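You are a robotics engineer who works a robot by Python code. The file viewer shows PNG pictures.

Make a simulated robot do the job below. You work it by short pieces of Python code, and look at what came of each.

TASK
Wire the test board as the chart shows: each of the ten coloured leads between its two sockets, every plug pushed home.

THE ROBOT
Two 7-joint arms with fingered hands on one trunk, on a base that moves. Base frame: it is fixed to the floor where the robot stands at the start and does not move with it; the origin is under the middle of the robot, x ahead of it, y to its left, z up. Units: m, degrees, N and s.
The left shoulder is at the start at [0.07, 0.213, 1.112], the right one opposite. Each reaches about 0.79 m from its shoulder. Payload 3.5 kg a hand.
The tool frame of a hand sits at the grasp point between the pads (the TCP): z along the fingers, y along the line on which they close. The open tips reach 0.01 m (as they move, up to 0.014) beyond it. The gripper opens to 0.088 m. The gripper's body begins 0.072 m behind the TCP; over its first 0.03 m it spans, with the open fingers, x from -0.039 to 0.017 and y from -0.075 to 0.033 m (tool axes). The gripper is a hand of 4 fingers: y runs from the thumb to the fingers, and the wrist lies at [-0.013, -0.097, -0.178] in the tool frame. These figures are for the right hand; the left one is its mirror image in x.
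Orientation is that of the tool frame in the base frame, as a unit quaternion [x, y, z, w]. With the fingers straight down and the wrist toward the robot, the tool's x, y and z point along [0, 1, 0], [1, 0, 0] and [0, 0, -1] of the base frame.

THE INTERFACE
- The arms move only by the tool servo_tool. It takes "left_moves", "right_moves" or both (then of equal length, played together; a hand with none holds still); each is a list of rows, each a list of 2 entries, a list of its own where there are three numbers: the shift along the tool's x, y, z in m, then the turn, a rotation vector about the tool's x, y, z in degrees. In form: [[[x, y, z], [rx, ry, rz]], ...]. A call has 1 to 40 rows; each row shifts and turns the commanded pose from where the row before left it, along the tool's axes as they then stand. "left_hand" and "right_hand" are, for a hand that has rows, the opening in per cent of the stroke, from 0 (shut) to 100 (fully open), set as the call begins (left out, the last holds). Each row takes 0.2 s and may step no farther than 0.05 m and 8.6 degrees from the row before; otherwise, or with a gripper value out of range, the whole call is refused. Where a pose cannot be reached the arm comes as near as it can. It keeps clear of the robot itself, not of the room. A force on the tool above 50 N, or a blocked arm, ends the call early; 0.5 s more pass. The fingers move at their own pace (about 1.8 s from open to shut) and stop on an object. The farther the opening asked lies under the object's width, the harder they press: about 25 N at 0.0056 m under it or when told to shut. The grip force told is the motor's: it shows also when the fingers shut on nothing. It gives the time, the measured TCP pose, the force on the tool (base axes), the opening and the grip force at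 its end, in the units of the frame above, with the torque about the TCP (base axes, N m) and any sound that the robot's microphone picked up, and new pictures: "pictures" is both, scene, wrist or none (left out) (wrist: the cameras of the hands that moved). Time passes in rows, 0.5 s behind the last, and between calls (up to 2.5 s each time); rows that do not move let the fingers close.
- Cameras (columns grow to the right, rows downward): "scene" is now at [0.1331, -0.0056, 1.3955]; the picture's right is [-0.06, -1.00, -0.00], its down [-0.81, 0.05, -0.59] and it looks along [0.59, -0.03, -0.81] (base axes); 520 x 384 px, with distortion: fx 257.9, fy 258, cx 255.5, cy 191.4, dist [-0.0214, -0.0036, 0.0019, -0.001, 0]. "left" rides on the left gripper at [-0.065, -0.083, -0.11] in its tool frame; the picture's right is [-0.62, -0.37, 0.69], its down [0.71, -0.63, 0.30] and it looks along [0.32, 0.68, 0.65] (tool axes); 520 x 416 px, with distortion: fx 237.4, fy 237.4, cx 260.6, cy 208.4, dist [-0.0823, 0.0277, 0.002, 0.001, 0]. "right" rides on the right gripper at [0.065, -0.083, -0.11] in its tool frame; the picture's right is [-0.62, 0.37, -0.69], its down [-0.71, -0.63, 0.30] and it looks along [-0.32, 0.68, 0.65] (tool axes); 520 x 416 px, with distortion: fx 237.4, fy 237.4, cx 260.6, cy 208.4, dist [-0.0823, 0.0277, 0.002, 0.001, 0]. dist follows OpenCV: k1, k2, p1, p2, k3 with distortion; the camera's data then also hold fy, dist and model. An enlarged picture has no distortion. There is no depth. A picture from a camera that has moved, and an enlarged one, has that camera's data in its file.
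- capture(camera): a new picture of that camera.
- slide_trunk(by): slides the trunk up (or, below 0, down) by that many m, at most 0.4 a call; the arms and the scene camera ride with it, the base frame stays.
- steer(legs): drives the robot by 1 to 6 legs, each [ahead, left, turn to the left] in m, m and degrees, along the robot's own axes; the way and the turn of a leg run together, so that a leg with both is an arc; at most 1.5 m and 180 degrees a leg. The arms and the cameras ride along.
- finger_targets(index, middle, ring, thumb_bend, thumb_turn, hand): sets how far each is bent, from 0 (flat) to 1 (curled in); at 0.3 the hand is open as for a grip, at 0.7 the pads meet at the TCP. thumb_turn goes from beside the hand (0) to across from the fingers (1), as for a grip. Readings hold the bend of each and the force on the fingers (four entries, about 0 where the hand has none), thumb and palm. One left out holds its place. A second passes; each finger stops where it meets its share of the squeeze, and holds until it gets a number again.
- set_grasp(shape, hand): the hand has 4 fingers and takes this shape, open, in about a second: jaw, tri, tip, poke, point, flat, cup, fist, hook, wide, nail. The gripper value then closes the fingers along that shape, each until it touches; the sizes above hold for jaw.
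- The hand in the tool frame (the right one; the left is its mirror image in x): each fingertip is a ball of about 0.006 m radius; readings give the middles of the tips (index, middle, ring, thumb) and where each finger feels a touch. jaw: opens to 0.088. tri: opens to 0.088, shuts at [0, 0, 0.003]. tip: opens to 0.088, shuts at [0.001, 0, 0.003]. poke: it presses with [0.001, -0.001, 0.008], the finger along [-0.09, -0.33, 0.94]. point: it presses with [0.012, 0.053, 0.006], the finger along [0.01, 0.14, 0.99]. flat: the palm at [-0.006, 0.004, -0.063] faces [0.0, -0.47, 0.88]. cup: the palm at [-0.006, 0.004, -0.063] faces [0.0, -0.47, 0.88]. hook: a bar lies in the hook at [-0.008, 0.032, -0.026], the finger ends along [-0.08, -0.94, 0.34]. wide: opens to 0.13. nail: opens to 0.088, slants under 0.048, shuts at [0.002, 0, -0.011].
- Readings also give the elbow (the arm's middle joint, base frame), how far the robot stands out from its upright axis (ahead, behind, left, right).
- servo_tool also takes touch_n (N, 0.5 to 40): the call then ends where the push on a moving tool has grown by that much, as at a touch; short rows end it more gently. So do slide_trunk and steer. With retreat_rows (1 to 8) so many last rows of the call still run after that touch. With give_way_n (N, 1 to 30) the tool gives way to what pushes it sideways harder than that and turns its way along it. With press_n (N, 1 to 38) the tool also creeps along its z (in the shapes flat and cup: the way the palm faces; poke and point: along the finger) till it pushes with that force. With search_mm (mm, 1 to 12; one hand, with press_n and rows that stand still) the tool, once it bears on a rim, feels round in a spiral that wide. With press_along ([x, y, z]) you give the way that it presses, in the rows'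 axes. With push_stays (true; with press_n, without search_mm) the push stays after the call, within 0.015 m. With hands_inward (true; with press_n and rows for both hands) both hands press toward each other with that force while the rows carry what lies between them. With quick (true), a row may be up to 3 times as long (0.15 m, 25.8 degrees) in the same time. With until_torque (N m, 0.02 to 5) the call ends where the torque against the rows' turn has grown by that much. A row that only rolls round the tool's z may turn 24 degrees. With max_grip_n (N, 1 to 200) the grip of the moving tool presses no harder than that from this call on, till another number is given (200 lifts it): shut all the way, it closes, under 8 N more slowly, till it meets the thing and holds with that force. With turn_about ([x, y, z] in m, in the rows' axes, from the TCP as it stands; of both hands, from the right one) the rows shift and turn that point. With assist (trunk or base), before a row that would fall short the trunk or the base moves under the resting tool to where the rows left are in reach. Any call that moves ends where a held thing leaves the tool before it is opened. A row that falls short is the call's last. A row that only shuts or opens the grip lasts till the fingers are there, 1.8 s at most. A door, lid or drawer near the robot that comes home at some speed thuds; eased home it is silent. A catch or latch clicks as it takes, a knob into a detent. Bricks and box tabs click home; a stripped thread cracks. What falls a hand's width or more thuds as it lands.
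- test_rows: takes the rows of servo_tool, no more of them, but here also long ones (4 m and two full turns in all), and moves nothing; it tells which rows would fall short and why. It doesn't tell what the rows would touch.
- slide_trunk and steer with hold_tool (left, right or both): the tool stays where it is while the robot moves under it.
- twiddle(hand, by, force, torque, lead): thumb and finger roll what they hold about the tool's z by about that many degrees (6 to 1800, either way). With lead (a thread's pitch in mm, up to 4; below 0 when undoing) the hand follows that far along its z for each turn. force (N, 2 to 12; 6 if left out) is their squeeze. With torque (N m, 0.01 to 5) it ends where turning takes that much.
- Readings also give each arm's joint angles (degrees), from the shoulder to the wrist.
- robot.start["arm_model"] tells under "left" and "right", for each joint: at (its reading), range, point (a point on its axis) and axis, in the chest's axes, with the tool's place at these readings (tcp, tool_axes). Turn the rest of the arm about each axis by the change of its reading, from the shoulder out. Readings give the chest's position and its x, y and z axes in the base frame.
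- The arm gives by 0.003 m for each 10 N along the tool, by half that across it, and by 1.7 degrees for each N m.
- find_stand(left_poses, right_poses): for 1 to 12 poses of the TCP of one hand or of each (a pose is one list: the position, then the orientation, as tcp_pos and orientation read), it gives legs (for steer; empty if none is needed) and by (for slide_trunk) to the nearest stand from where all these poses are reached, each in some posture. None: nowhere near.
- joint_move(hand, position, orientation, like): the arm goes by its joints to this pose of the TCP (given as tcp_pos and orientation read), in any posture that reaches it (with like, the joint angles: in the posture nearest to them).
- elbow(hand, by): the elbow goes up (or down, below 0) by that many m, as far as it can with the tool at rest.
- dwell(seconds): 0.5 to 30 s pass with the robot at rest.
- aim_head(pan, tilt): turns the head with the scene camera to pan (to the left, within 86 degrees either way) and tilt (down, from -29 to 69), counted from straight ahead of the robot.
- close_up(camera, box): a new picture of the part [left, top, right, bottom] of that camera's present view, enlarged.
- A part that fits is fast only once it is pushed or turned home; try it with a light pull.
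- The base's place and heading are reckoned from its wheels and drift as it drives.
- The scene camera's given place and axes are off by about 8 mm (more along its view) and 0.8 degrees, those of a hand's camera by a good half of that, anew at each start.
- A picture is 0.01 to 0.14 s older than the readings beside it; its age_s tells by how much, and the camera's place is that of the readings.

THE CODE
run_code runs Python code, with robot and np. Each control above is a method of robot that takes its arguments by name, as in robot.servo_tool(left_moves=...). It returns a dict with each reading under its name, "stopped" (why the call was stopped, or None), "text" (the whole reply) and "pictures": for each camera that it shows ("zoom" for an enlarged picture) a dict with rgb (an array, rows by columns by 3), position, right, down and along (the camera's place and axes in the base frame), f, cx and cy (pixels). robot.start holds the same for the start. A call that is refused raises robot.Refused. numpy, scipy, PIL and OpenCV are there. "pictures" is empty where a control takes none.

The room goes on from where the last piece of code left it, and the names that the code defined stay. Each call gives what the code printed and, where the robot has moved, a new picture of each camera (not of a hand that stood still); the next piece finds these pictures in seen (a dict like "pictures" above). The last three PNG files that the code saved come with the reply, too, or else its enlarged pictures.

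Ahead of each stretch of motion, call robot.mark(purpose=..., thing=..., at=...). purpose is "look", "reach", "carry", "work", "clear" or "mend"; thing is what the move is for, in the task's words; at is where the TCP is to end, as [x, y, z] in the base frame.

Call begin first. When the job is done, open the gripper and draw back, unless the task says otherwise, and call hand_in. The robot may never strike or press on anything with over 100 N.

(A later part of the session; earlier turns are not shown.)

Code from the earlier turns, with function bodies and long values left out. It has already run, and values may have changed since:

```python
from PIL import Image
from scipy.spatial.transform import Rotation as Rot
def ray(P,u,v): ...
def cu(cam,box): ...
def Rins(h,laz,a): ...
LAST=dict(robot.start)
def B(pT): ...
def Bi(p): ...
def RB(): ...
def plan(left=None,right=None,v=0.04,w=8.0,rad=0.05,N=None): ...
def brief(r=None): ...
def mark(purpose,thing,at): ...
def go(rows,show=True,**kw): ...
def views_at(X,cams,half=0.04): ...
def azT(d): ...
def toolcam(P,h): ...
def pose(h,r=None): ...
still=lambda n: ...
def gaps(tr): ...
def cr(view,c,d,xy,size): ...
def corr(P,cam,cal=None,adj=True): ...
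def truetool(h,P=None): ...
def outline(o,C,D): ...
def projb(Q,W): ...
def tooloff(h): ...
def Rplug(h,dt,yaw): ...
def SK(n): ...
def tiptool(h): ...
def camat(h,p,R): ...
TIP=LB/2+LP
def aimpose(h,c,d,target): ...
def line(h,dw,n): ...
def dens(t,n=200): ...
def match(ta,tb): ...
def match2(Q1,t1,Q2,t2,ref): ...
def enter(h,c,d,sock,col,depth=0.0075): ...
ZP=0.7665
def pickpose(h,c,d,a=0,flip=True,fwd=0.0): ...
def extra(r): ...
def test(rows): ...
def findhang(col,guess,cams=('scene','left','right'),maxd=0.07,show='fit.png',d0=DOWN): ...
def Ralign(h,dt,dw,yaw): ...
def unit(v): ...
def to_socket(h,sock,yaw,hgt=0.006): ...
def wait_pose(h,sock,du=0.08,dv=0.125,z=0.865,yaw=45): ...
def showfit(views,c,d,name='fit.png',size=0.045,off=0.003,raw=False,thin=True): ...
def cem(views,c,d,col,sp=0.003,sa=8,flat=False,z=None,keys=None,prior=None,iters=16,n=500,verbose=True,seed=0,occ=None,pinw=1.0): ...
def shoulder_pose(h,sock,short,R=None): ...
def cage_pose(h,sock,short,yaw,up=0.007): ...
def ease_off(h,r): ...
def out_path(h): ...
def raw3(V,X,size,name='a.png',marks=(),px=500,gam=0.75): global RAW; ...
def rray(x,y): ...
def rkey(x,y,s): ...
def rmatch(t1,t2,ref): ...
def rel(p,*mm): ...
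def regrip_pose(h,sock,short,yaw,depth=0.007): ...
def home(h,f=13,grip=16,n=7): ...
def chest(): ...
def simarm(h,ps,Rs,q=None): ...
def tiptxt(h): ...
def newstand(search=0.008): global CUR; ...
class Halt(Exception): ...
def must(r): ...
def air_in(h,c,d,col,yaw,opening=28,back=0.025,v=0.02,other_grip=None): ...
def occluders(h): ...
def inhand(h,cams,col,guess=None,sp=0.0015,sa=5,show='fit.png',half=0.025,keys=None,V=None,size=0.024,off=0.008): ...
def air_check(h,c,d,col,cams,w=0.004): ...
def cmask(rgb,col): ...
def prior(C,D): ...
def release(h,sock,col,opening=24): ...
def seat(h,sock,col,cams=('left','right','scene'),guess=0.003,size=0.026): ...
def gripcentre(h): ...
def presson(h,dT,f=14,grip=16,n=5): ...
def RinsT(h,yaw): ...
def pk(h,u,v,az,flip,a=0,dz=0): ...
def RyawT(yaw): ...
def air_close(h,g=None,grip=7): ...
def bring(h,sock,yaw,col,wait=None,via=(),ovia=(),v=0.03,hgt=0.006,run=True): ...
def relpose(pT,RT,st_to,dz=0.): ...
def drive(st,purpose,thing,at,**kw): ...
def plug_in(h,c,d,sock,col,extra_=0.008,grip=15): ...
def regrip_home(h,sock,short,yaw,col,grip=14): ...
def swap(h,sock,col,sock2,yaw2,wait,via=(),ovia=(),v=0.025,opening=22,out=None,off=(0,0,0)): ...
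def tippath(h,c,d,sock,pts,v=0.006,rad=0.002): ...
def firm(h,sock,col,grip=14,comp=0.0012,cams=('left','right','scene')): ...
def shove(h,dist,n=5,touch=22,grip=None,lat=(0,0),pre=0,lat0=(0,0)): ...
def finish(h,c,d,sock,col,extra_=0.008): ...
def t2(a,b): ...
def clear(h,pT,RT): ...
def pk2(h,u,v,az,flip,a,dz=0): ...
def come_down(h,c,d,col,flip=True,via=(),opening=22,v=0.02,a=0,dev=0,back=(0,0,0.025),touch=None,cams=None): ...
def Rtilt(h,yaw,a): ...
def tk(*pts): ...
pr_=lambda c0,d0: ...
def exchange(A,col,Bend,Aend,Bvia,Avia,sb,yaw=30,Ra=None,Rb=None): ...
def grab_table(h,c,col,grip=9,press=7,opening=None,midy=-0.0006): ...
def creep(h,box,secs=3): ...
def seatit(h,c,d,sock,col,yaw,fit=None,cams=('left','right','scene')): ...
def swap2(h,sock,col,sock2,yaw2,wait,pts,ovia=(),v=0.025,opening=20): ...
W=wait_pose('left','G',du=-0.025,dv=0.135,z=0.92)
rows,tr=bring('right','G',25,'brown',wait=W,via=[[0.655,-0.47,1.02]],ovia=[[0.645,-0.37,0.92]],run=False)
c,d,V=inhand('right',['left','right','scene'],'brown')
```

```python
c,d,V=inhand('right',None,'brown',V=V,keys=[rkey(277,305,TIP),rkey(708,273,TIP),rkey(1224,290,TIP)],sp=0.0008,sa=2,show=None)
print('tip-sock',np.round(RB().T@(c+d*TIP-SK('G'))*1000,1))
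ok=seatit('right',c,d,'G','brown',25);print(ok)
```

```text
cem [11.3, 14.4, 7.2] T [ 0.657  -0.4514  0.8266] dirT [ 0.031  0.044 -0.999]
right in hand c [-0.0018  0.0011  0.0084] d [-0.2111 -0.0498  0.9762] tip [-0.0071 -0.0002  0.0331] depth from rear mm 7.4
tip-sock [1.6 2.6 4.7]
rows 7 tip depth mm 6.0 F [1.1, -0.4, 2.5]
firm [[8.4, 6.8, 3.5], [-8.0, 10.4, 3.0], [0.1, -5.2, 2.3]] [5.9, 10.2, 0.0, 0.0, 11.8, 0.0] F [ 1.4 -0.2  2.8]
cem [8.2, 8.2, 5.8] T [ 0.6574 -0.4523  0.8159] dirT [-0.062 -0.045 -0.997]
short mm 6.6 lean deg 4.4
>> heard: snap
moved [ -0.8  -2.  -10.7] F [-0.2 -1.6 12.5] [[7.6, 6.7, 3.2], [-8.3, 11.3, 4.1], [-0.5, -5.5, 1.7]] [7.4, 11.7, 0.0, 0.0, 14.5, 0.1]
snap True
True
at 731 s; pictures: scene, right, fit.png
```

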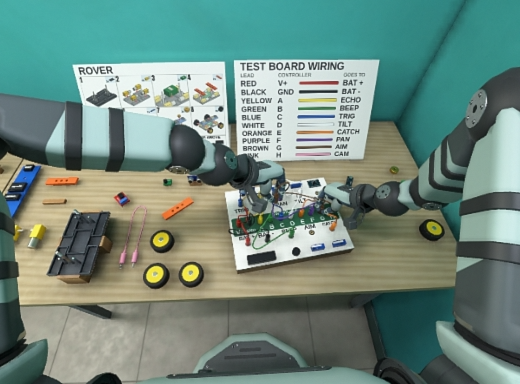

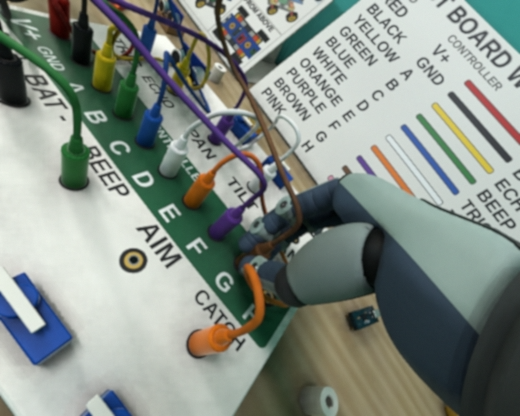

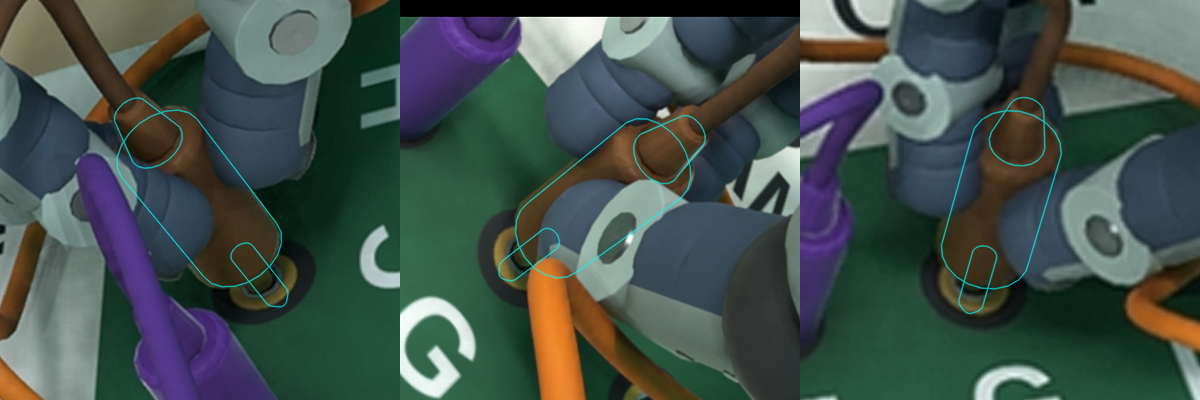

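```python
W=wait_pose('right','AIM',du=0.02,dv=0.135,z=0.90)
print(Bi(W[0]))
release('right','G','brown')
W=wait_pose('right','AIM',du=0.02,dv=0.135,z=0.90)
swap('right','G','brown','AIM',-25,W,via=[[0.595,-0.39,0.915]],opening=20)
c,d,V=inhand('left',['left','right','scene'],'brown')
raw3(V,c+d*(TIP-0.006),0.02,'a.png',marks=[c+d*TIP,SK('AIM')])
print('tip-sock',np.round(RB().T@(c+d*TIP-SK('AIM'))*1000,1))
```

```text
[ 0.6168 -0.5542  0.9   ]
eased F [-0.1, 0.6, -0.6]
10 gap 0.091
TEST: every row is in reach
left T [ 0.5981 -0.4201  0.834 ] F [0.4, 0.0, 0.4] w 0.001 gf 4.9 q [112.3, -12.6, 57.5, 102.4, 37.5, 28.5, 1.0] elb [ 0.51 -0.13  1.2 ]
right T [ 0.6172 -0.5541  0.9007] F [-0.2, -1.0, 0.2] w 0.0167 gf 0.0 q [138.6, 19.2, -35.2, 106.8, -54.9, -23.3, -53.6] elb [ 0.45 -0.58  1.3 ]
[[-7.7, 6.3, 5.0], [7.7, 4.6, 3.1], [1.5, -10.0, 2.1]]
cem [11.9, 9.6, 0.5] T [ 0.5973 -0.4204  0.8268] dirT [ 0.002  0.034 -0.999]
left in hand c [-0.0005 -0.0009  0.0069] d [ 0.2401 -0.1031  0.9653] tip [ 0.0055 -0.0036  0.0313] depth from rear mm 9.0
tip-sock [ 0.6 -0.3  5. ]
at 735 s; pictures: scene, right, left, fit.png, a.png
```

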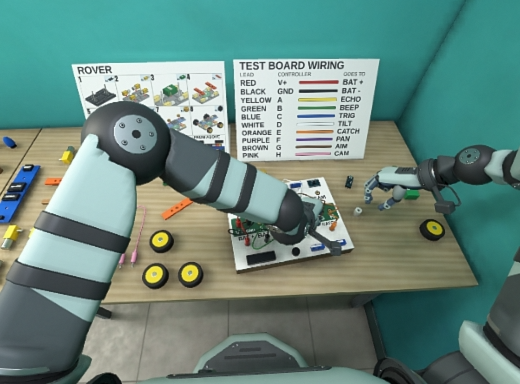

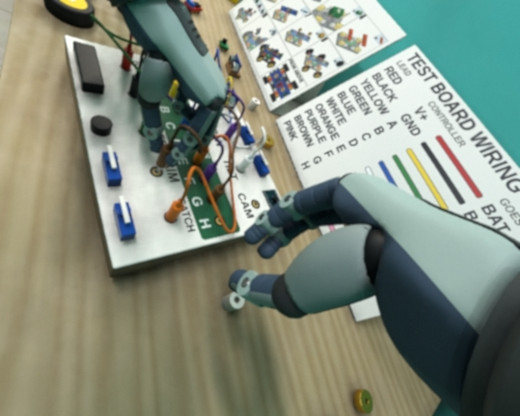

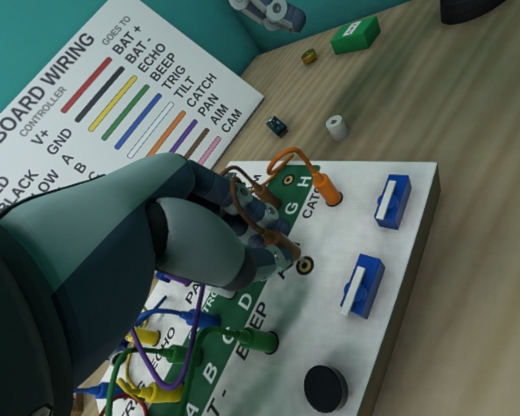

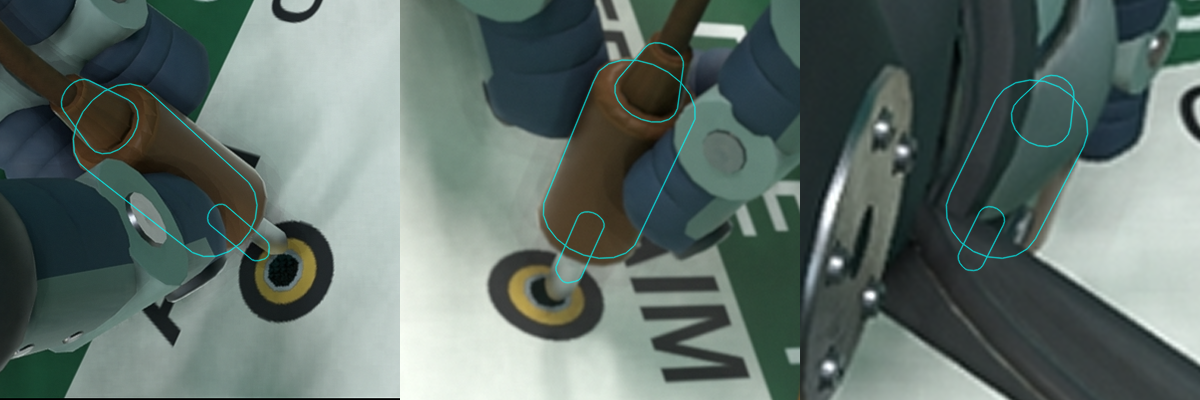

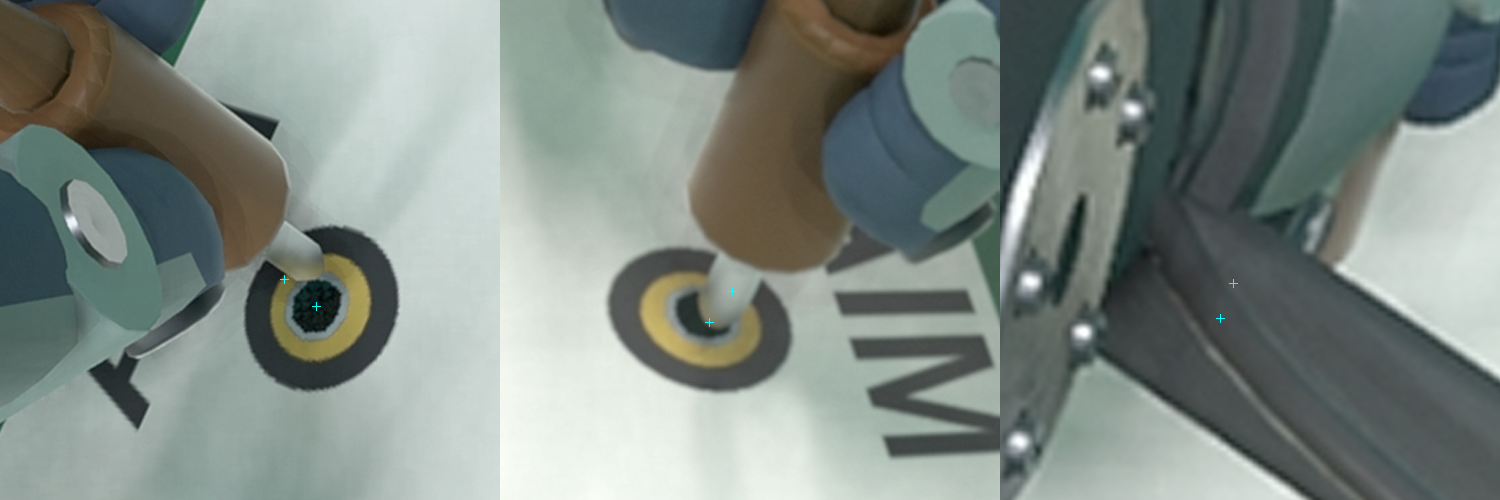

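```python
c,d,V=inhand('left',None,'brown',V=V[:2],keys=[rkey(314,268,TIP),rkey(719,316,TIP)],sp=0.0012,sa=3)
print('tip-sock',np.round(RB().T@(c+d*TIP-SK('AIM'))*1000,1))
```

```text
cem [12.6, 8.4] T [ 0.5972 -0.4211  0.8263] dirT [-0.048 -0.021 -0.999]
left in hand c [-0.001  -0.0008  0.0075] d [ 0.1698 -0.1261  0.9774] tip [ 0.0033 -0.004   0.0322] depth from rear mm 8.4
tip-sock [-0.7 -2.3  4.5]
at 735 s; pictures: fit.png
```

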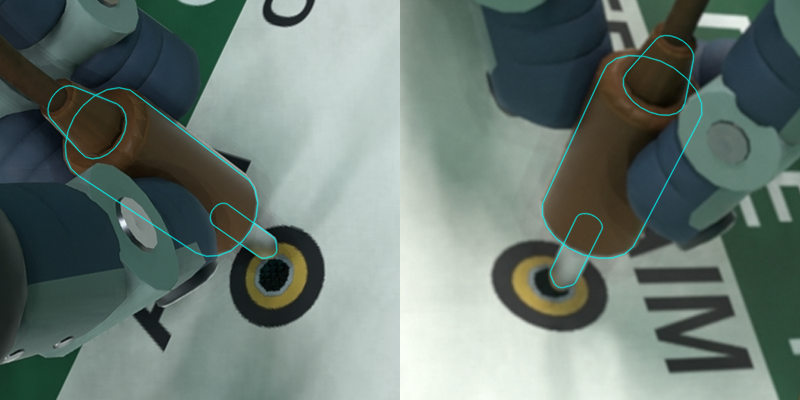

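```python
ok=seatit('left',c,d,'AIM','brown',-25,cams=('left','right'));print(ok)
```

```text
rows 8 tip depth mm 5.8 F [0.2, 0.7, 2.4]
firm [[-8.1, 6.6, 4.6], [7.6, 1.4, 2.6], [1.3, -9.7, 2.9]] [11.0, 11.9, 0.0, 0.0, 14.2, 0.0] F [0.8 1.3 0.6]
cem [11.6, 10.1] T [ 0.5956 -0.4184  0.8163] dirT [ 0.046 -0.023 -0.999]
short mm 7.0 lean deg 2.9
>> heard: snap
moved [  1.5  -1.6 -10.5] F [-0.9  2.  10.9] [[-9.6, 1.1, 2.8], [10.8, -1.6, 1.4], [5.5, -6.4, 1.6]] [14.6, 0.0, 0.1, 0.0, 21.8, 0.1]
snap True
True
at 739 s; pictures: scene, left, fit.png
```

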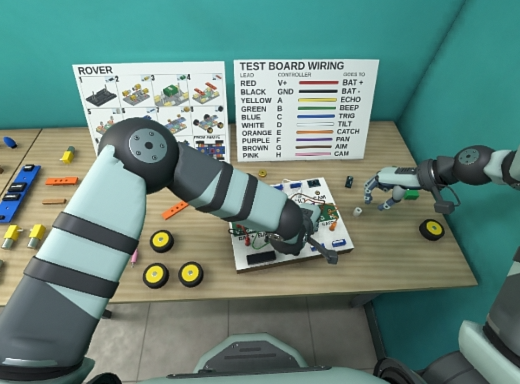

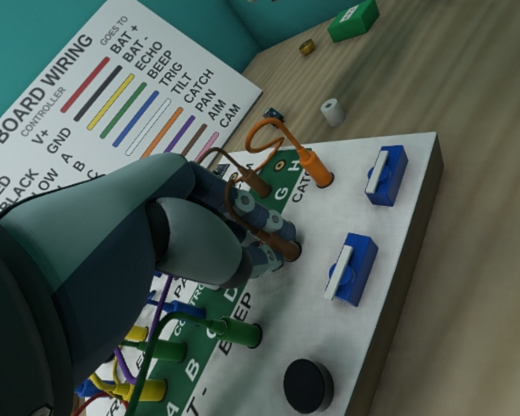

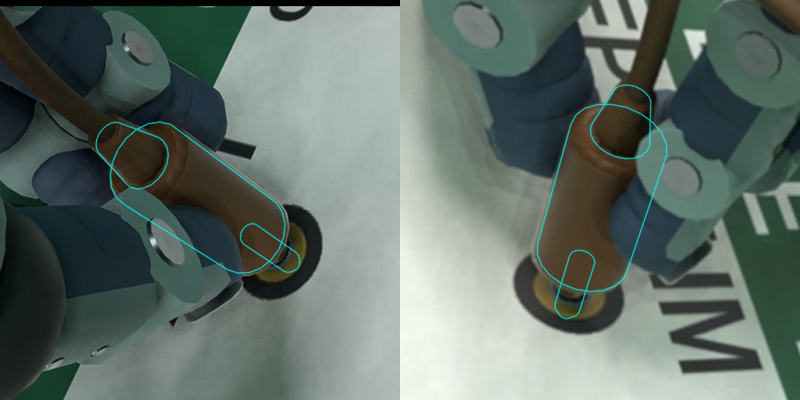

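```python
P=cu('right',[110,80,270,240]);Image.fromarray(P['rgb']).resize((800,int(800*P['rgb'].shape[0]/P['rgb'].shape[1]))).save('a.png')
```

```text
at 739 s; pictures: a.png
```

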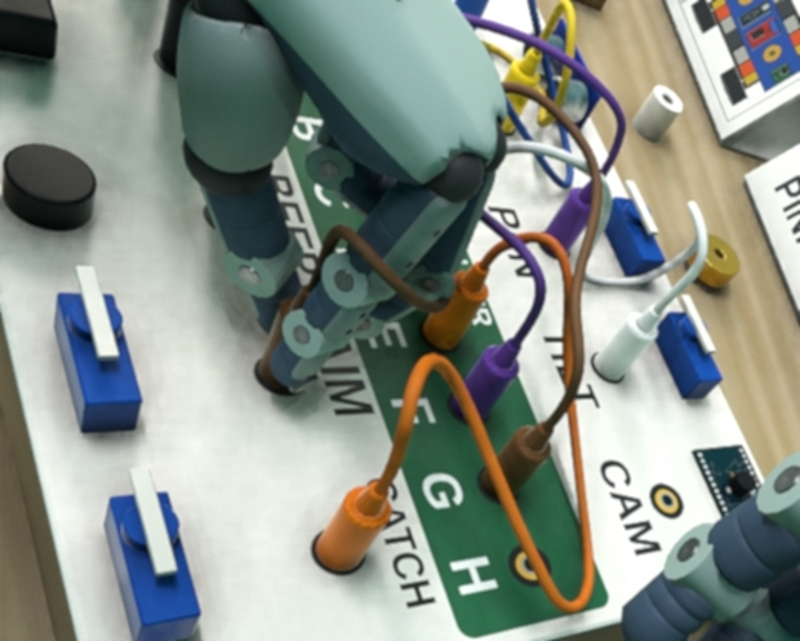

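```python
release('left','AIM','brown')
p,R=pose('left')
Rm=RB()@Rins('left',35,82) if False else None
mid=B([0.60,-0.30,0.97])
Rmid=Rot.from_rotvec(Rot.from_matrix(RyawT(-90)@R.T).as_rotvec()*0.45).as_matrix()@R
rows,tr=plan(left=[(p+[0,0,0.04],R),(p+[0,0,0.10]+RB()@np.array([0,0.012,0]),R),(mid,Rmid)],v=0.03,rad=0.03)
rows['left_moves']=still(2)+rows['left_moves'];assert test(rows)
print(np.round([Bi(p) for p in tr['left'][0]],3))
mark('clear','brown lead',mid)
must(go(rows,left_hand=20));brief()
```

```text
eased F [0.0, -0.6, 0.5]
TEST: every row is in reach
[[ 0.598 -0.417  0.818]
 [ 0.598 -0.417  0.832]
 [ 0.598 -0.416  0.854]
 [ 0.598 -0.412  0.881]
 [ 0.598 -0.403  0.907]
 [ 0.598 -0.384  0.925]
 [ 0.599 -0.36   0.938]
 [ 0.599 -0.336  0.951]
 [ 0.6   -0.316  0.961]
 [ 0.6   -0.304  0.968]
 [ 0.6   -0.3    0.97 ]]
left T [ 0.5986 -0.2985  0.9695] F [-0.1, 0.0, -0.1] w 0.0177 gf 0.1 q [126.1, 24.0, 65.3, 120.2, 31.7, 3.4, -42.5] elb [0.48 0.06 1.26]
right T [ 0.6172 -0.5538  0.9007] F [-0.3, 0.2, -0.1] w 0.0167 gf 0.0 q [138.3, 19.4, -35.1, 106.6, -54.9, -23.2, -53.7] elb [ 0.45 -0.58  1.3 ]
left T [ 0.5986 -0.2985  0.9695] F [-0.1, 0.0, -0.1] w 0.0177 gf 0.1 q [126.1, 24.0, 65.3, 120.2, 31.7, 3.4, -42.5] elb [0.48 0.06 1.26]
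right T [ 0.6172 -0.5538  0.9007] F [-0.3, 0.2, -0.1] w 0.0167 gf 0.0 q [138.3, 19.4, -35.1, 106.6, -54.9, -23.2, -53.7] elb [ 0.45 -0.58  1.3 ]
at 744 s; pictures: scene, left
```

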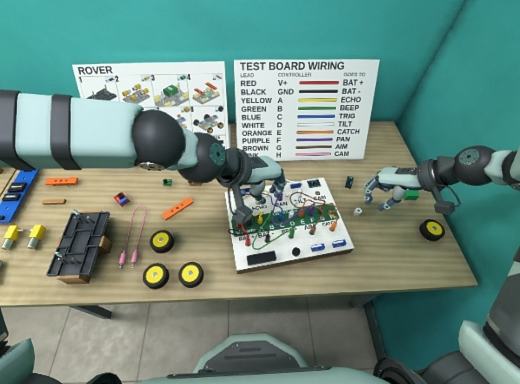

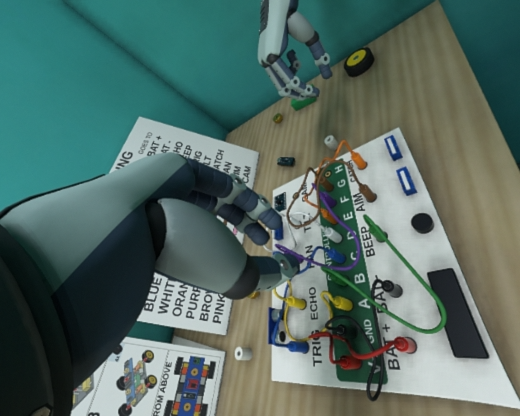

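```python
PK=[]
for v0 in (0.065,0.035):
    c0=B([0.56,v0,ZP]);d0=RB()@np.array([-1,0,0.])
    V=views_at(c0,['scene'],half=0.04)
    c,d=cem(V,c0,d0,'pink',sp=0.005,sa=8,flat=True,z=ZP);PK.append((c,d,V))
showfit(PK[0][2],PK[0][0],PK[0][1],'a.png',size=0.04);showfit(PK[1][2],PK[1][0],PK[1][1],'b.png',size=0.04)
ia=np.hstack([np.array(Image.open('a.png')),np.array(Image.open('b.png'))]);Image.fromarray(ia).save('a.png')
P=cu('scene',[40,190,210,300]);Image.fromarray(P['rgb']).resize((1020,660)).save('b.png')
P=cu('scene',[280,170,360,240]);P2=cu('right',[150,130,280,250]);P3=cu('left',[265,125,385,245])
Image.fromarray(np.hstack([np.array(Image.fromarray(q['rgb']).resize((int(520*q['rgb'].shape[1]/q['rgb'].shape[0]),520))) for q in (P,P2,P3)])).save('c.png')
```

```text
cem [28.3] T [0.5574 0.0655 0.7665] dirT [-1.    -0.008  0.   ]
cem [28.5] T [0.5589 0.0356 0.7665] dirT [-1.    -0.021  0.   ]
at 744 s; pictures: a.png, b.png, c.png
```

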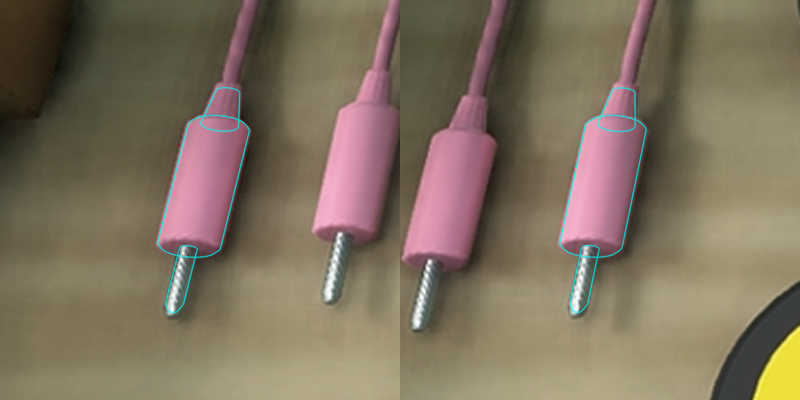

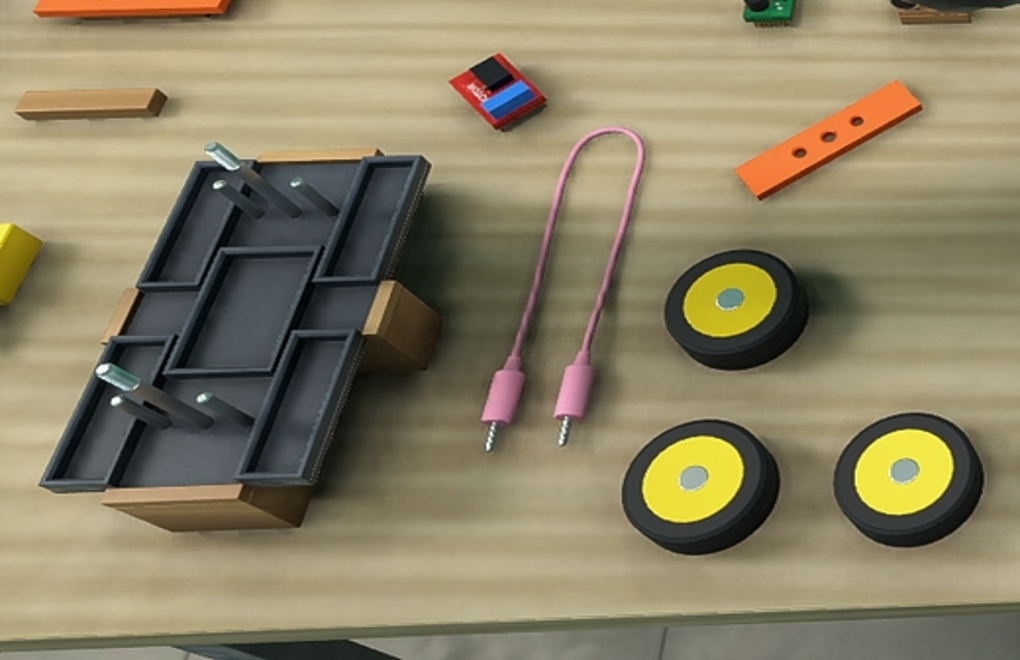

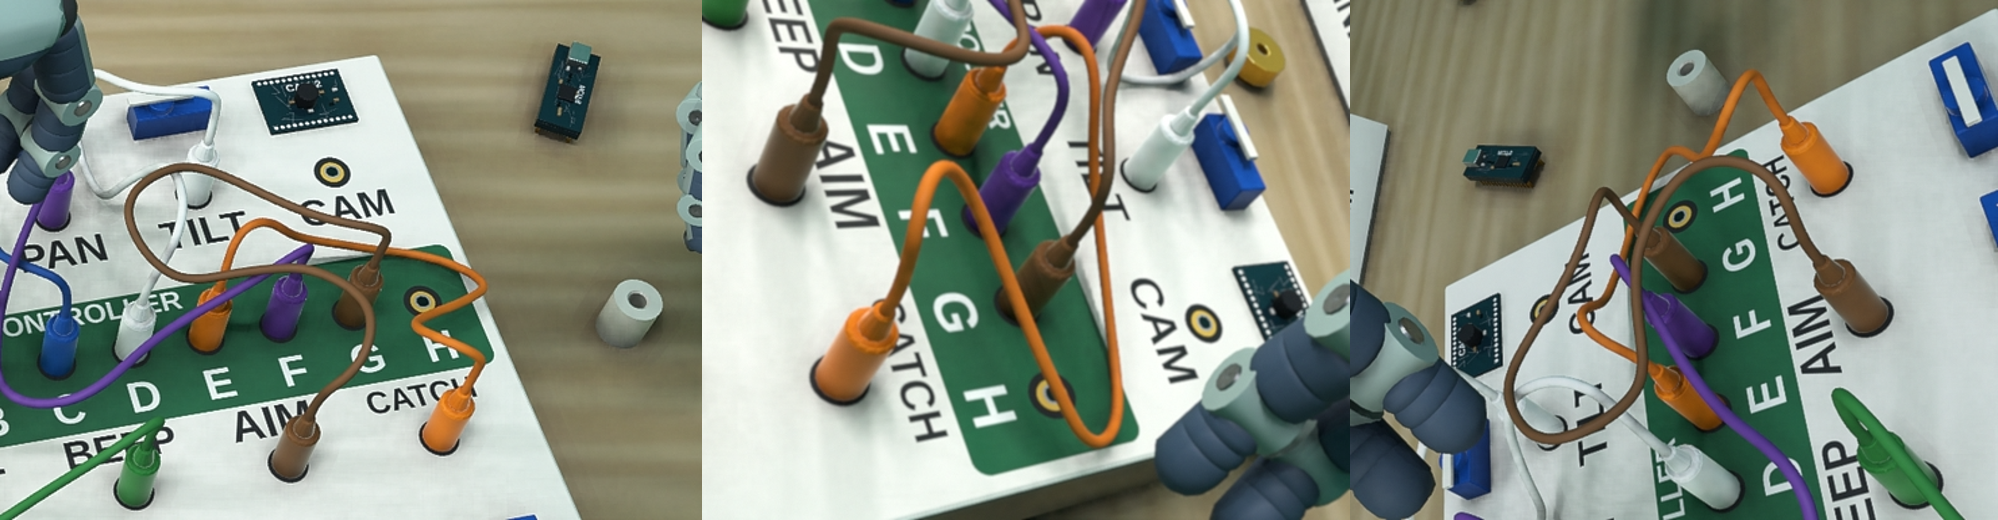

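```python
P=cu('scene',[40,190,210,300]);Q=corr(P,'scene');sx=P['rgb'].shape[1]/1020;sy=P['rgb'].shape[0]/660
print(P['rgb'].shape)
def hit(x,y,z):
    o,dv=ray(Q,x*sx,y*sy);return o+dv*(z-o[2])/dv[2]
pins=[]
for (xb,yb),(xt,yt) in [((250,424),(203,398)),((205,424),(105,371)),((162,425),(117,402)),((333,212),(297,182)),((295,213),(212,148))]:
    b=hit(xb,yb,0.805);o,dv=ray(Q,xt*sx,yt*sy);t=((b-o)[:2]@dv[:2])/(dv[:2]@dv[:2]);top=o+dv*t;pins.append(Bi(top));print(np.round(Bi(b),3),np.round(Bi(top),3))
print('corners',np.round(Bi(hit(315,484,0.81)),3),np.round(Bi(hit(432,156,0.81)),3),'block',np.round(Bi(hit(440,322,0.7605)),3),np.round(Bi(hit(428,370,0.7605)),3))
c,d,_=PK[1];pg,Rg=pickpose('left',c,d,flip=True)
print('yaw y',azT(Rg[:,1]),'cam',np.round(Bi(pg+Rg@np.array([-0.065,-0.083,-0.11])),3),'wrist',np.round(Bi(pg+Rg@np.array([0.013,-0.097,-0.178])),3),'body',np.round(Bi(pg+Rg@np.array([0,-0.075,-0.072])),3))
hov=pg+[0,0,0.075]
rows,tr=plan(left=[(B([0.585,-0.10,0.95]),Rg),(hov+[0,0,0.03],Rg),(hov,Rg)],right=[(B([0.665,-0.555,0.925]),RB()@Rins('right',-60,76))],v=0.04,rad=0.05);print(test(rows),len(rows['left_moves']))
print(robot.test_rows(left_moves=rows['left_moves']+[[[0,0,0.04],[0,0,0]]]*2)['text'][:300])
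```

```text
(385, 520, 3)
[0.534 0.143 0.805] [0.534 0.143 0.838]
[0.534 0.161 0.805] [0.535 0.161 0.869]
[0.535 0.178 0.805] [0.535 0.178 0.834]
[0.643 0.144 0.805] [0.643 0.144 0.835]
[0.643 0.161 0.805] [0.643 0.161 0.869]
corners [0.503 0.106 0.81 ] [0.671 0.107 0.81 ] block [0.601 0.106 0.76 ] [0.576 0.105 0.76 ]
yaw y -88.8186138292401 cam [0.492 0.117 0.88 ] wrist [0.57  0.133 0.948] body [0.557 0.111 0.842]
TEST: every row is in reach
True 13
every row is in reach
left fingertips at the last pose, as now bent (base frame): [[0.519, 0.175, 0.762], [0.532, 0.18, 0.762], [0.539, 0.203, 0.811], [0.516, 0.206, 0.762]]
at 744 s; pictures: scene, 3566_zoom.png
```

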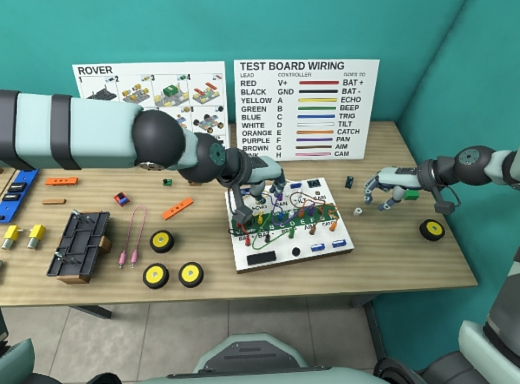

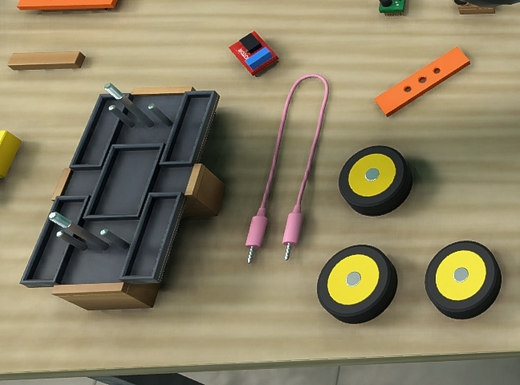

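```python
mark('reach','pink lead',pg)
must(go(rows,left_hand=22,right_hand=28))
V=views_at(c,['left'],half=0.03)
c,d=cem(V,c,d,'pink',sp=0.003,sa=3,flat=True,z=ZP,occ=occluders('left'));showfit(V,c,d,size=0.03)
```

```text
left T [0.5602 0.0363 0.8442] F [-0.7, -0.6, -0.3] w 0.0193 gf 0.1 q [134.0, 69.6, 29.2, 111.4, 41.5, -34.7, -134.0] elb [0.35 0.23 1.17]
right T [ 0.6628 -0.5556  0.9245] F [-0.3, -0.5, 0.2] w 0.0216 gf 0.0 q [140.2, 18.2, -31.8, 101.7, -50.4, -20.1, -35.8] elb [ 0.44 -0.57  1.3 ]
cem [33.4] T [0.5575 0.036  0.7665] dirT [-1.    -0.018  0.   ]
at 747 s; pictures: scene, right, left, fit.png
```

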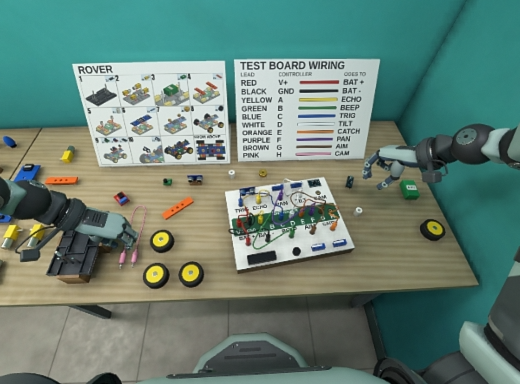

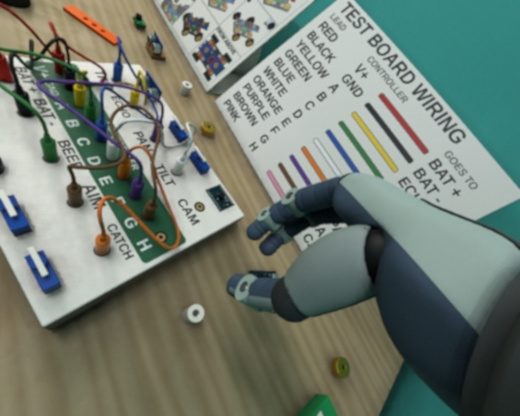

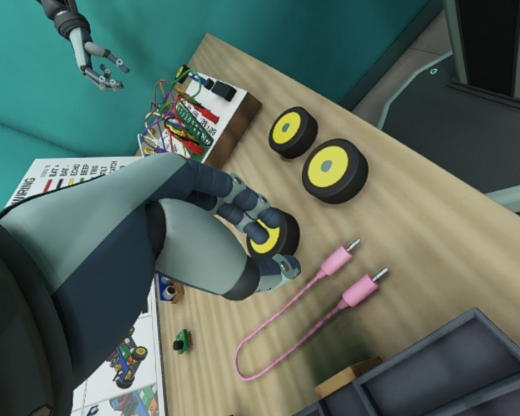

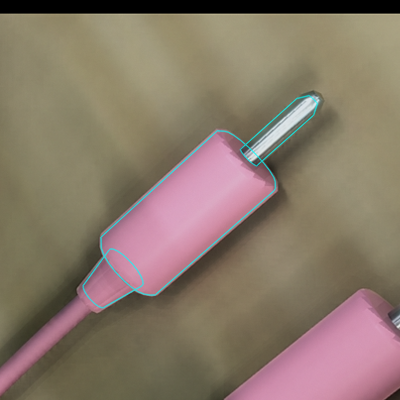

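```python
c,d=come_down('left',c,d,'pink',cams=['left'])
```

```text
TEST: every row is in reach
clear {'chart': 0.284, 'wall': 0.843, 'table': 0.028}
left T [0.5578 0.0359 0.7854] F [0.3, 0.4, -0.2] w 0.0204 gf 0.0 q [121.9, 66.5, 27.9, 108.1, 30.8, -30.9, -136.0] elb [0.37 0.23 1.16]
right T [ 0.6627 -0.5557  0.9246] F [-0.3, 0.0, -0.1] w 0.0216 gf 0.1 q [140.3, 18.2, -31.8, 101.7, -50.4, -20.1, -35.8] elb [ 0.44 -0.57  1.3 ]
cem [24.6] T [0.5571 0.0369 0.7665] dirT [-1.   -0.02  0.  ]
shift mm [-0.4  0.9  0. ] in tool [ 0.6 -0.3 17.1] [-1.  0.  0.] [[-0.7, 13.6, 3.4], [0.4, -14.6, 1.6]]
at 751 s; pictures: scene, left, fit.png
```

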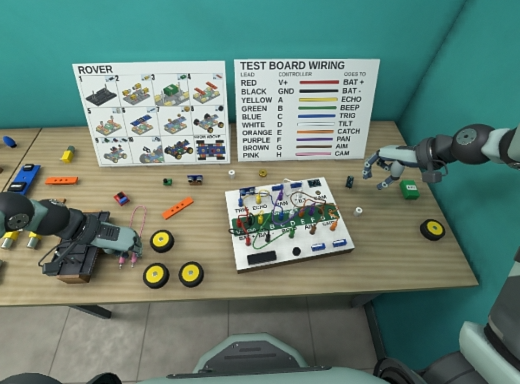

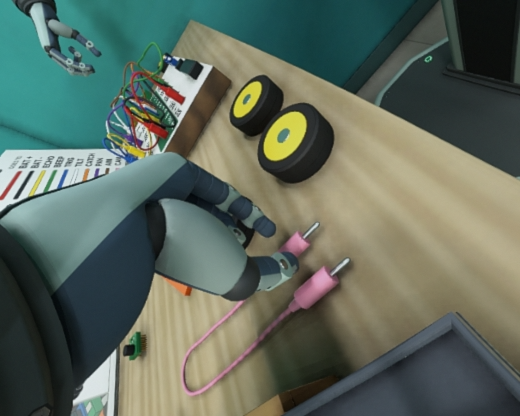

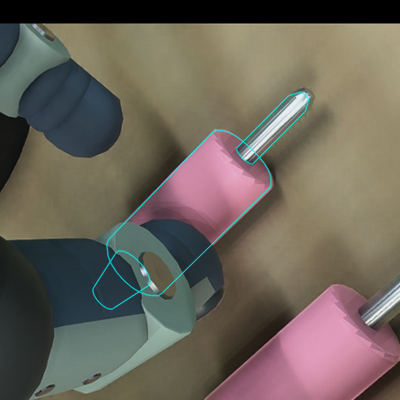

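```python
grab_table('left',c,'pink',press=3.5,grip=7)
```

```text
down F [-0.3, 0.5, 3.8] [2.9, 0.1, 0.0, 0.1, 1.1, 0.1] ball z 0.7659 [[0.1, 13.6, 3.1], [0.0, -17.8, 1.7]]
shut w 0.0173 F [-0.6, 1.1, 2.9] [3.3, 0.0, 0.0, 0.0, 6.5, 0.0] [[-1.0, 9.1, 2.0], [0.2, -10.7, 0.7]] [[-0.0009, 0.0049, 0.0032], None, None, [-0.0018, -0.0089, 0.0051]]
at 754 s; pictures: scene, left
```

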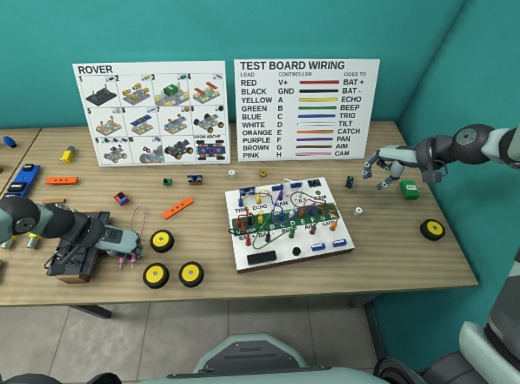

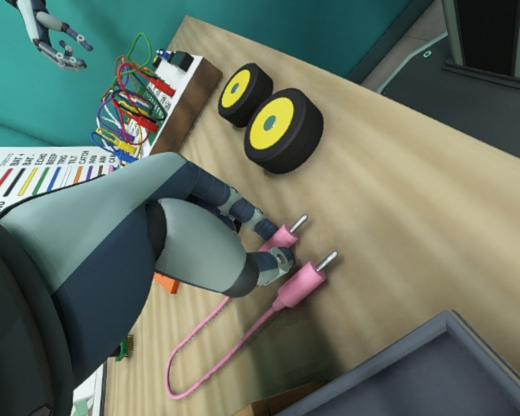

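```python
p,R=pose('left')
rows,tr=plan(left=[(p+[0,0,0.05],R)],v=0.015);rows['left_moves']=still(2)+rows['left_moves']
mark('carry','pink lead',p+[0,0,0.05])
r=must(go(rows));print(tiptxt('left'),r['left_finger forces'],r['left_touch'])
p,R=truetool('left');c0=p+R@np.array([0,0,0.003]);V=views_at(c0,['left','scene'],half=0.028)
c,d=cem(V,c0,d,'pink',sp=0.002,sa=5,occ=occluders('left'));showfit(V,c,d,size=0.03);print(np.round(R.T@(c-p)*1000,1),R.T@d)
```

```text
left T [0.557  0.036  0.8185] F [0.4, -0.4, -0.6] w 0.0154 gf 6.5 q [129.9, 67.9, 26.9, 110.6, 35.9, -32.9, -134.5] elb [0.36 0.23 1.17]
right T [ 0.664  -0.5556  0.925 ] F [0.6, 0.1, -0.5] w 0.0216 gf 0.0 q [140.2, 18.3, -31.8, 101.5, -50.4, -20.2, -35.7] elb [ 0.44 -0.57  1.3 ]
[[-1.0, 9.1, 2.0], [0.2, -10.7, 0.7]] [3.5, 0.1, 0.1, 0.0, 3.6, 0.0] [[-0.0013, 0.0056, 0.0033], None, None, [-0.0002, -0.0056, 0.0023]]
cem [23.7, 9.7] T [0.5564 0.0363 0.816 ] dirT [-0.996 -0.084 -0.031]
[-0.8 -0.6  1.1] [-0.9973  0.0663  0.0315]
at 757 s; pictures: scene, left, fit.png
```

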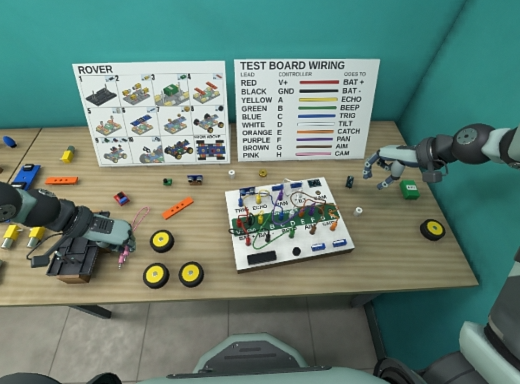

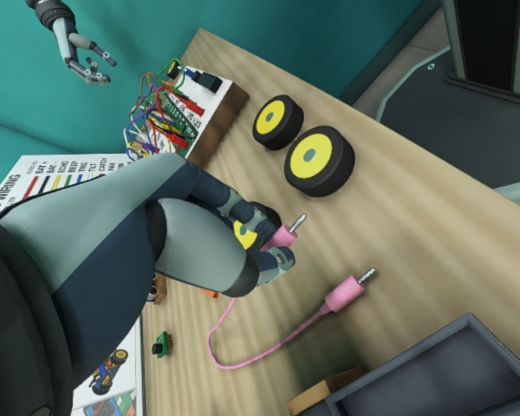

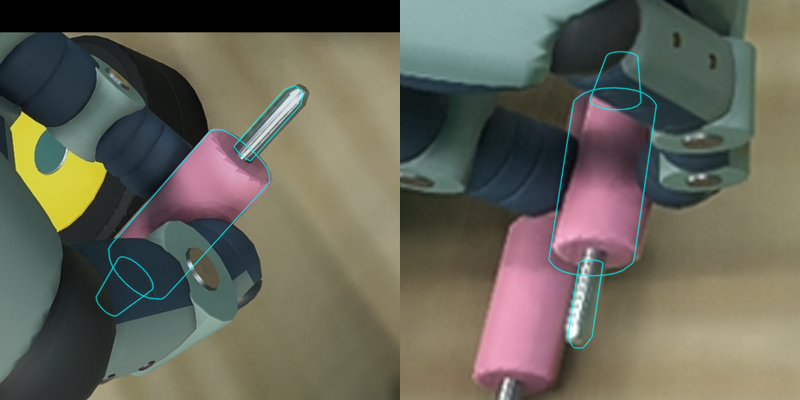

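```python
R0=pose('left')[1]
rows,tr=plan(left=[(B([0.565,0.036,1.12]),R0),(B([0.585,-0.10,1.205]),RyawT(-86)),(B([0.601,-0.44,1.205]),RyawT(-82))],v=0.03,rad=0.07)
print(len(rows['left_moves']),'gap',gaps(tr).min() if 'right' in tr else None);assert test(rows)
print(np.round([Bi(p) for p in tr['left'][0]],3))
```

```text
30 gap None
TEST: every row is in reach
[[ 0.557  0.036  0.823]
 [ 0.557  0.036  0.838]
 [ 0.558  0.036  0.862]
 [ 0.559  0.036  0.891]
 [ 0.56   0.036  0.921]
 [ 0.56   0.036  0.95 ]
 [ 0.561  0.036  0.979]
 [ 0.562  0.036  1.008]
 [ 0.563  0.036  1.037]
 [ 0.564  0.035  1.067]
 [ 0.565  0.029  1.095]
 [ 0.568  0.016  1.121]
 [ 0.571 -0.004  1.142]
 [ 0.574 -0.027  1.159]
 [ 0.578 -0.052  1.175]
 [ 0.581 -0.078  1.187]
 [ 0.584 -0.105  1.197]
 [ 0.586 -0.134  1.202]
 [ 0.588 -0.163  1.205]
 [ 0.589 -0.192  1.205]
 [ 0.591 -0.221  1.205]
 [ 0.592 -0.25   1.205]
 [ 0.593 -0.28   1.205]
 [ 0.595 -0.309  1.205]
 [ 0.596 -0.338  1.205]
 [ 0.598 -0.367  1.205]
 [ 0.599 -0.396  1.205]
 [ 0.6   -0.421  1.205]
 [ 0.601 -0.435  1.205]
 [ 0.601 -0.44   1.205]]
at 757 s; pictures: scene
```

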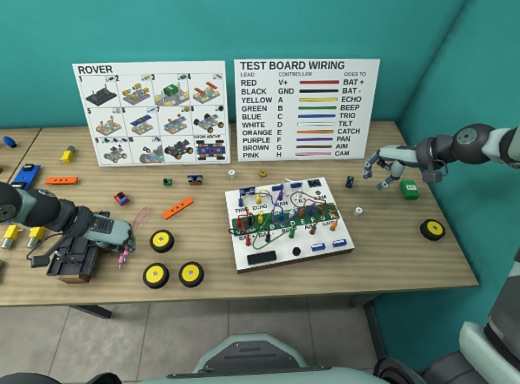

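```python
mark('carry','pink lead',B([0.601,-0.44,1.205]))
r=must(go(rows,max_grip_n=4.5));print(tiptxt('left'),r['left_finger forces'])
```

```text
STOPPED: stopped in row 13 (left hand): the held thing left the tool; the commanded pose is now the measured one
>> heard: thud
left T [0.5683 0.0225 1.1014] F [0.2, 0.1, -0.6] w 0.0027 gf 0.1 q [161.2, 55.9, 41.0, 99.7, 65.9, -64.8, -126.2] elb [0.33 0.2  1.27]
right T [ 0.6638 -0.5552  0.9266] F [-0.7, -0.1, 0.1] w 0.0216 gf 0.0 q [139.9, 18.3, -31.7, 101.5, -50.4, -20.0, -35.9] elb [ 0.44 -0.57  1.3 ]
Traceback (most recent call last):
  File "code310", line 2, in <module>
    r=must(go(rows,max_grip_n=4.5));print(tiptxt('left'),r['left_finger forces'])
  File "code105", line 4, in must
    if r.get('stopped'): raise Halt(r['stopped'])
                         ^^^^^^^^^^^^^^^^^^^^^^^^
Halt: stopped in row 13 (left hand): the held thing left the tool; the commanded pose is now the measured one
at 760 s; pictures: scene, left
```

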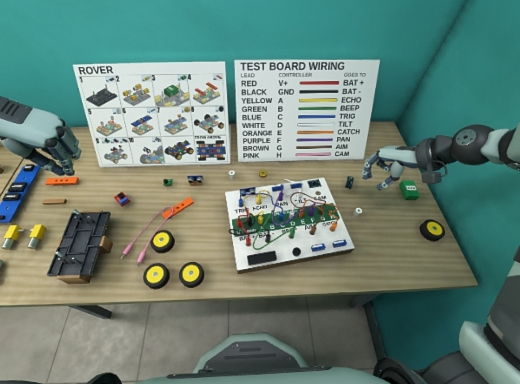

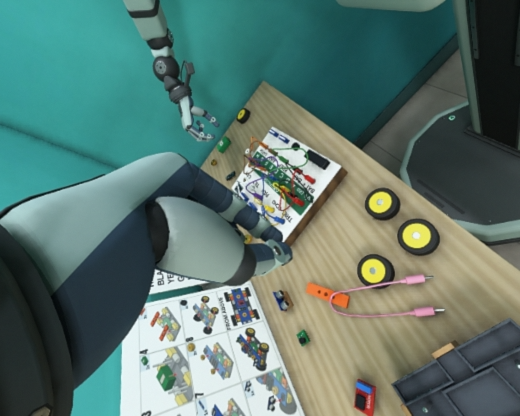

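```python
P=cu('scene',[40,190,210,300]);Image.fromarray(P['rgb']).resize((1020,660)).save('b.png')
P2=cu('left',[290,220,460,350]);Image.fromarray(P2['rgb']).resize((1020,int(1020*P2['rgb'].shape[0]/P2['rgb'].shape[1]))).save('c.png')
print(LAST['text'][:1500])
```

```text
time_s: 760.0
left_tcp_pos: [0.5318, 0.1812, 1.1014]
left_orientation: [0.989, 0.151, 0.001, 0.002]
left_contact_force: [0.2, 0.1, -0.6]
left_torque: [0.06, -0.03, -0.02]
left_grip_width: 0.0027
left_finger_force: 0.1
left_shape: tip
left_bend: [0.68, 0.93, 0.95, 0.68, 1.0]
left_finger forces: [0.0, 0.1, 0.0, 0.0, 0.0, 0.1]
left_fingertips: [[-0.0012, 0.0071, 0.0044], [0.0084, -0.0029, -0.0401], [0.0209, -0.0058, -0.0457], [-0.0007, -0.0079, 0.0024]]
left_joint angles: [161.2, 55.9, 41.0, 99.7, 65.9, -64.8, -126.2]
left_elbow: [0.2511, 0.2815, 1.2733]
right_tcp_pos: [0.7854, -0.3466, 0.9266]
right_orientation: [0.366, 0.923, 0.042, -0.113]
right_contact_force: [-0.7, -0.1, 0.1]
right_torque: [-0.03, 0.03, -0.01]
right_grip_width: 0.0216
right_finger_force: 0.0
right_shape: tri
right_bend: [0.59, 0.59, 0.95, 0.6, 1.0]
right_finger forces: [0.0, 0.0, 0.1, 0.0, 0.1, 0.0]
right_fingertips: [[0.008, 0.018, 0.0035], [-0.0081, 0.0178, 0.0037], [-0.0207, -0.0056, -0.0457], [-0.0003, -0.0185, 0.0023]]
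right_joint angles: [139.9, 18.3, -31.7, 101.5, -50.4, -20.0, -35.9]
right_elbow: [0.5754, -0.4248, 1.3017]
left joints allow a turn about the tool's z of: [120.0, -110.0]
trunk travel left (down, up): [-0.671, 0.169]
robot x, y, heading: [0.2326, -0.1925, 16.4]
stands out: [0.54, 0.265, 0.525, 0.482]
chest position: [0.2364, -0.1896, 1.1071]
chest axes: [[0.9597, 0.281, -0.0029], [-0.281, 0.9597, -0.0014], [0.0024, 0.0021, 1.0]]
head pan, tilt: [-3.2, 53.7]
heard: thud
stopped in row 13
at 762 s; pictures: b.png, c.png
```

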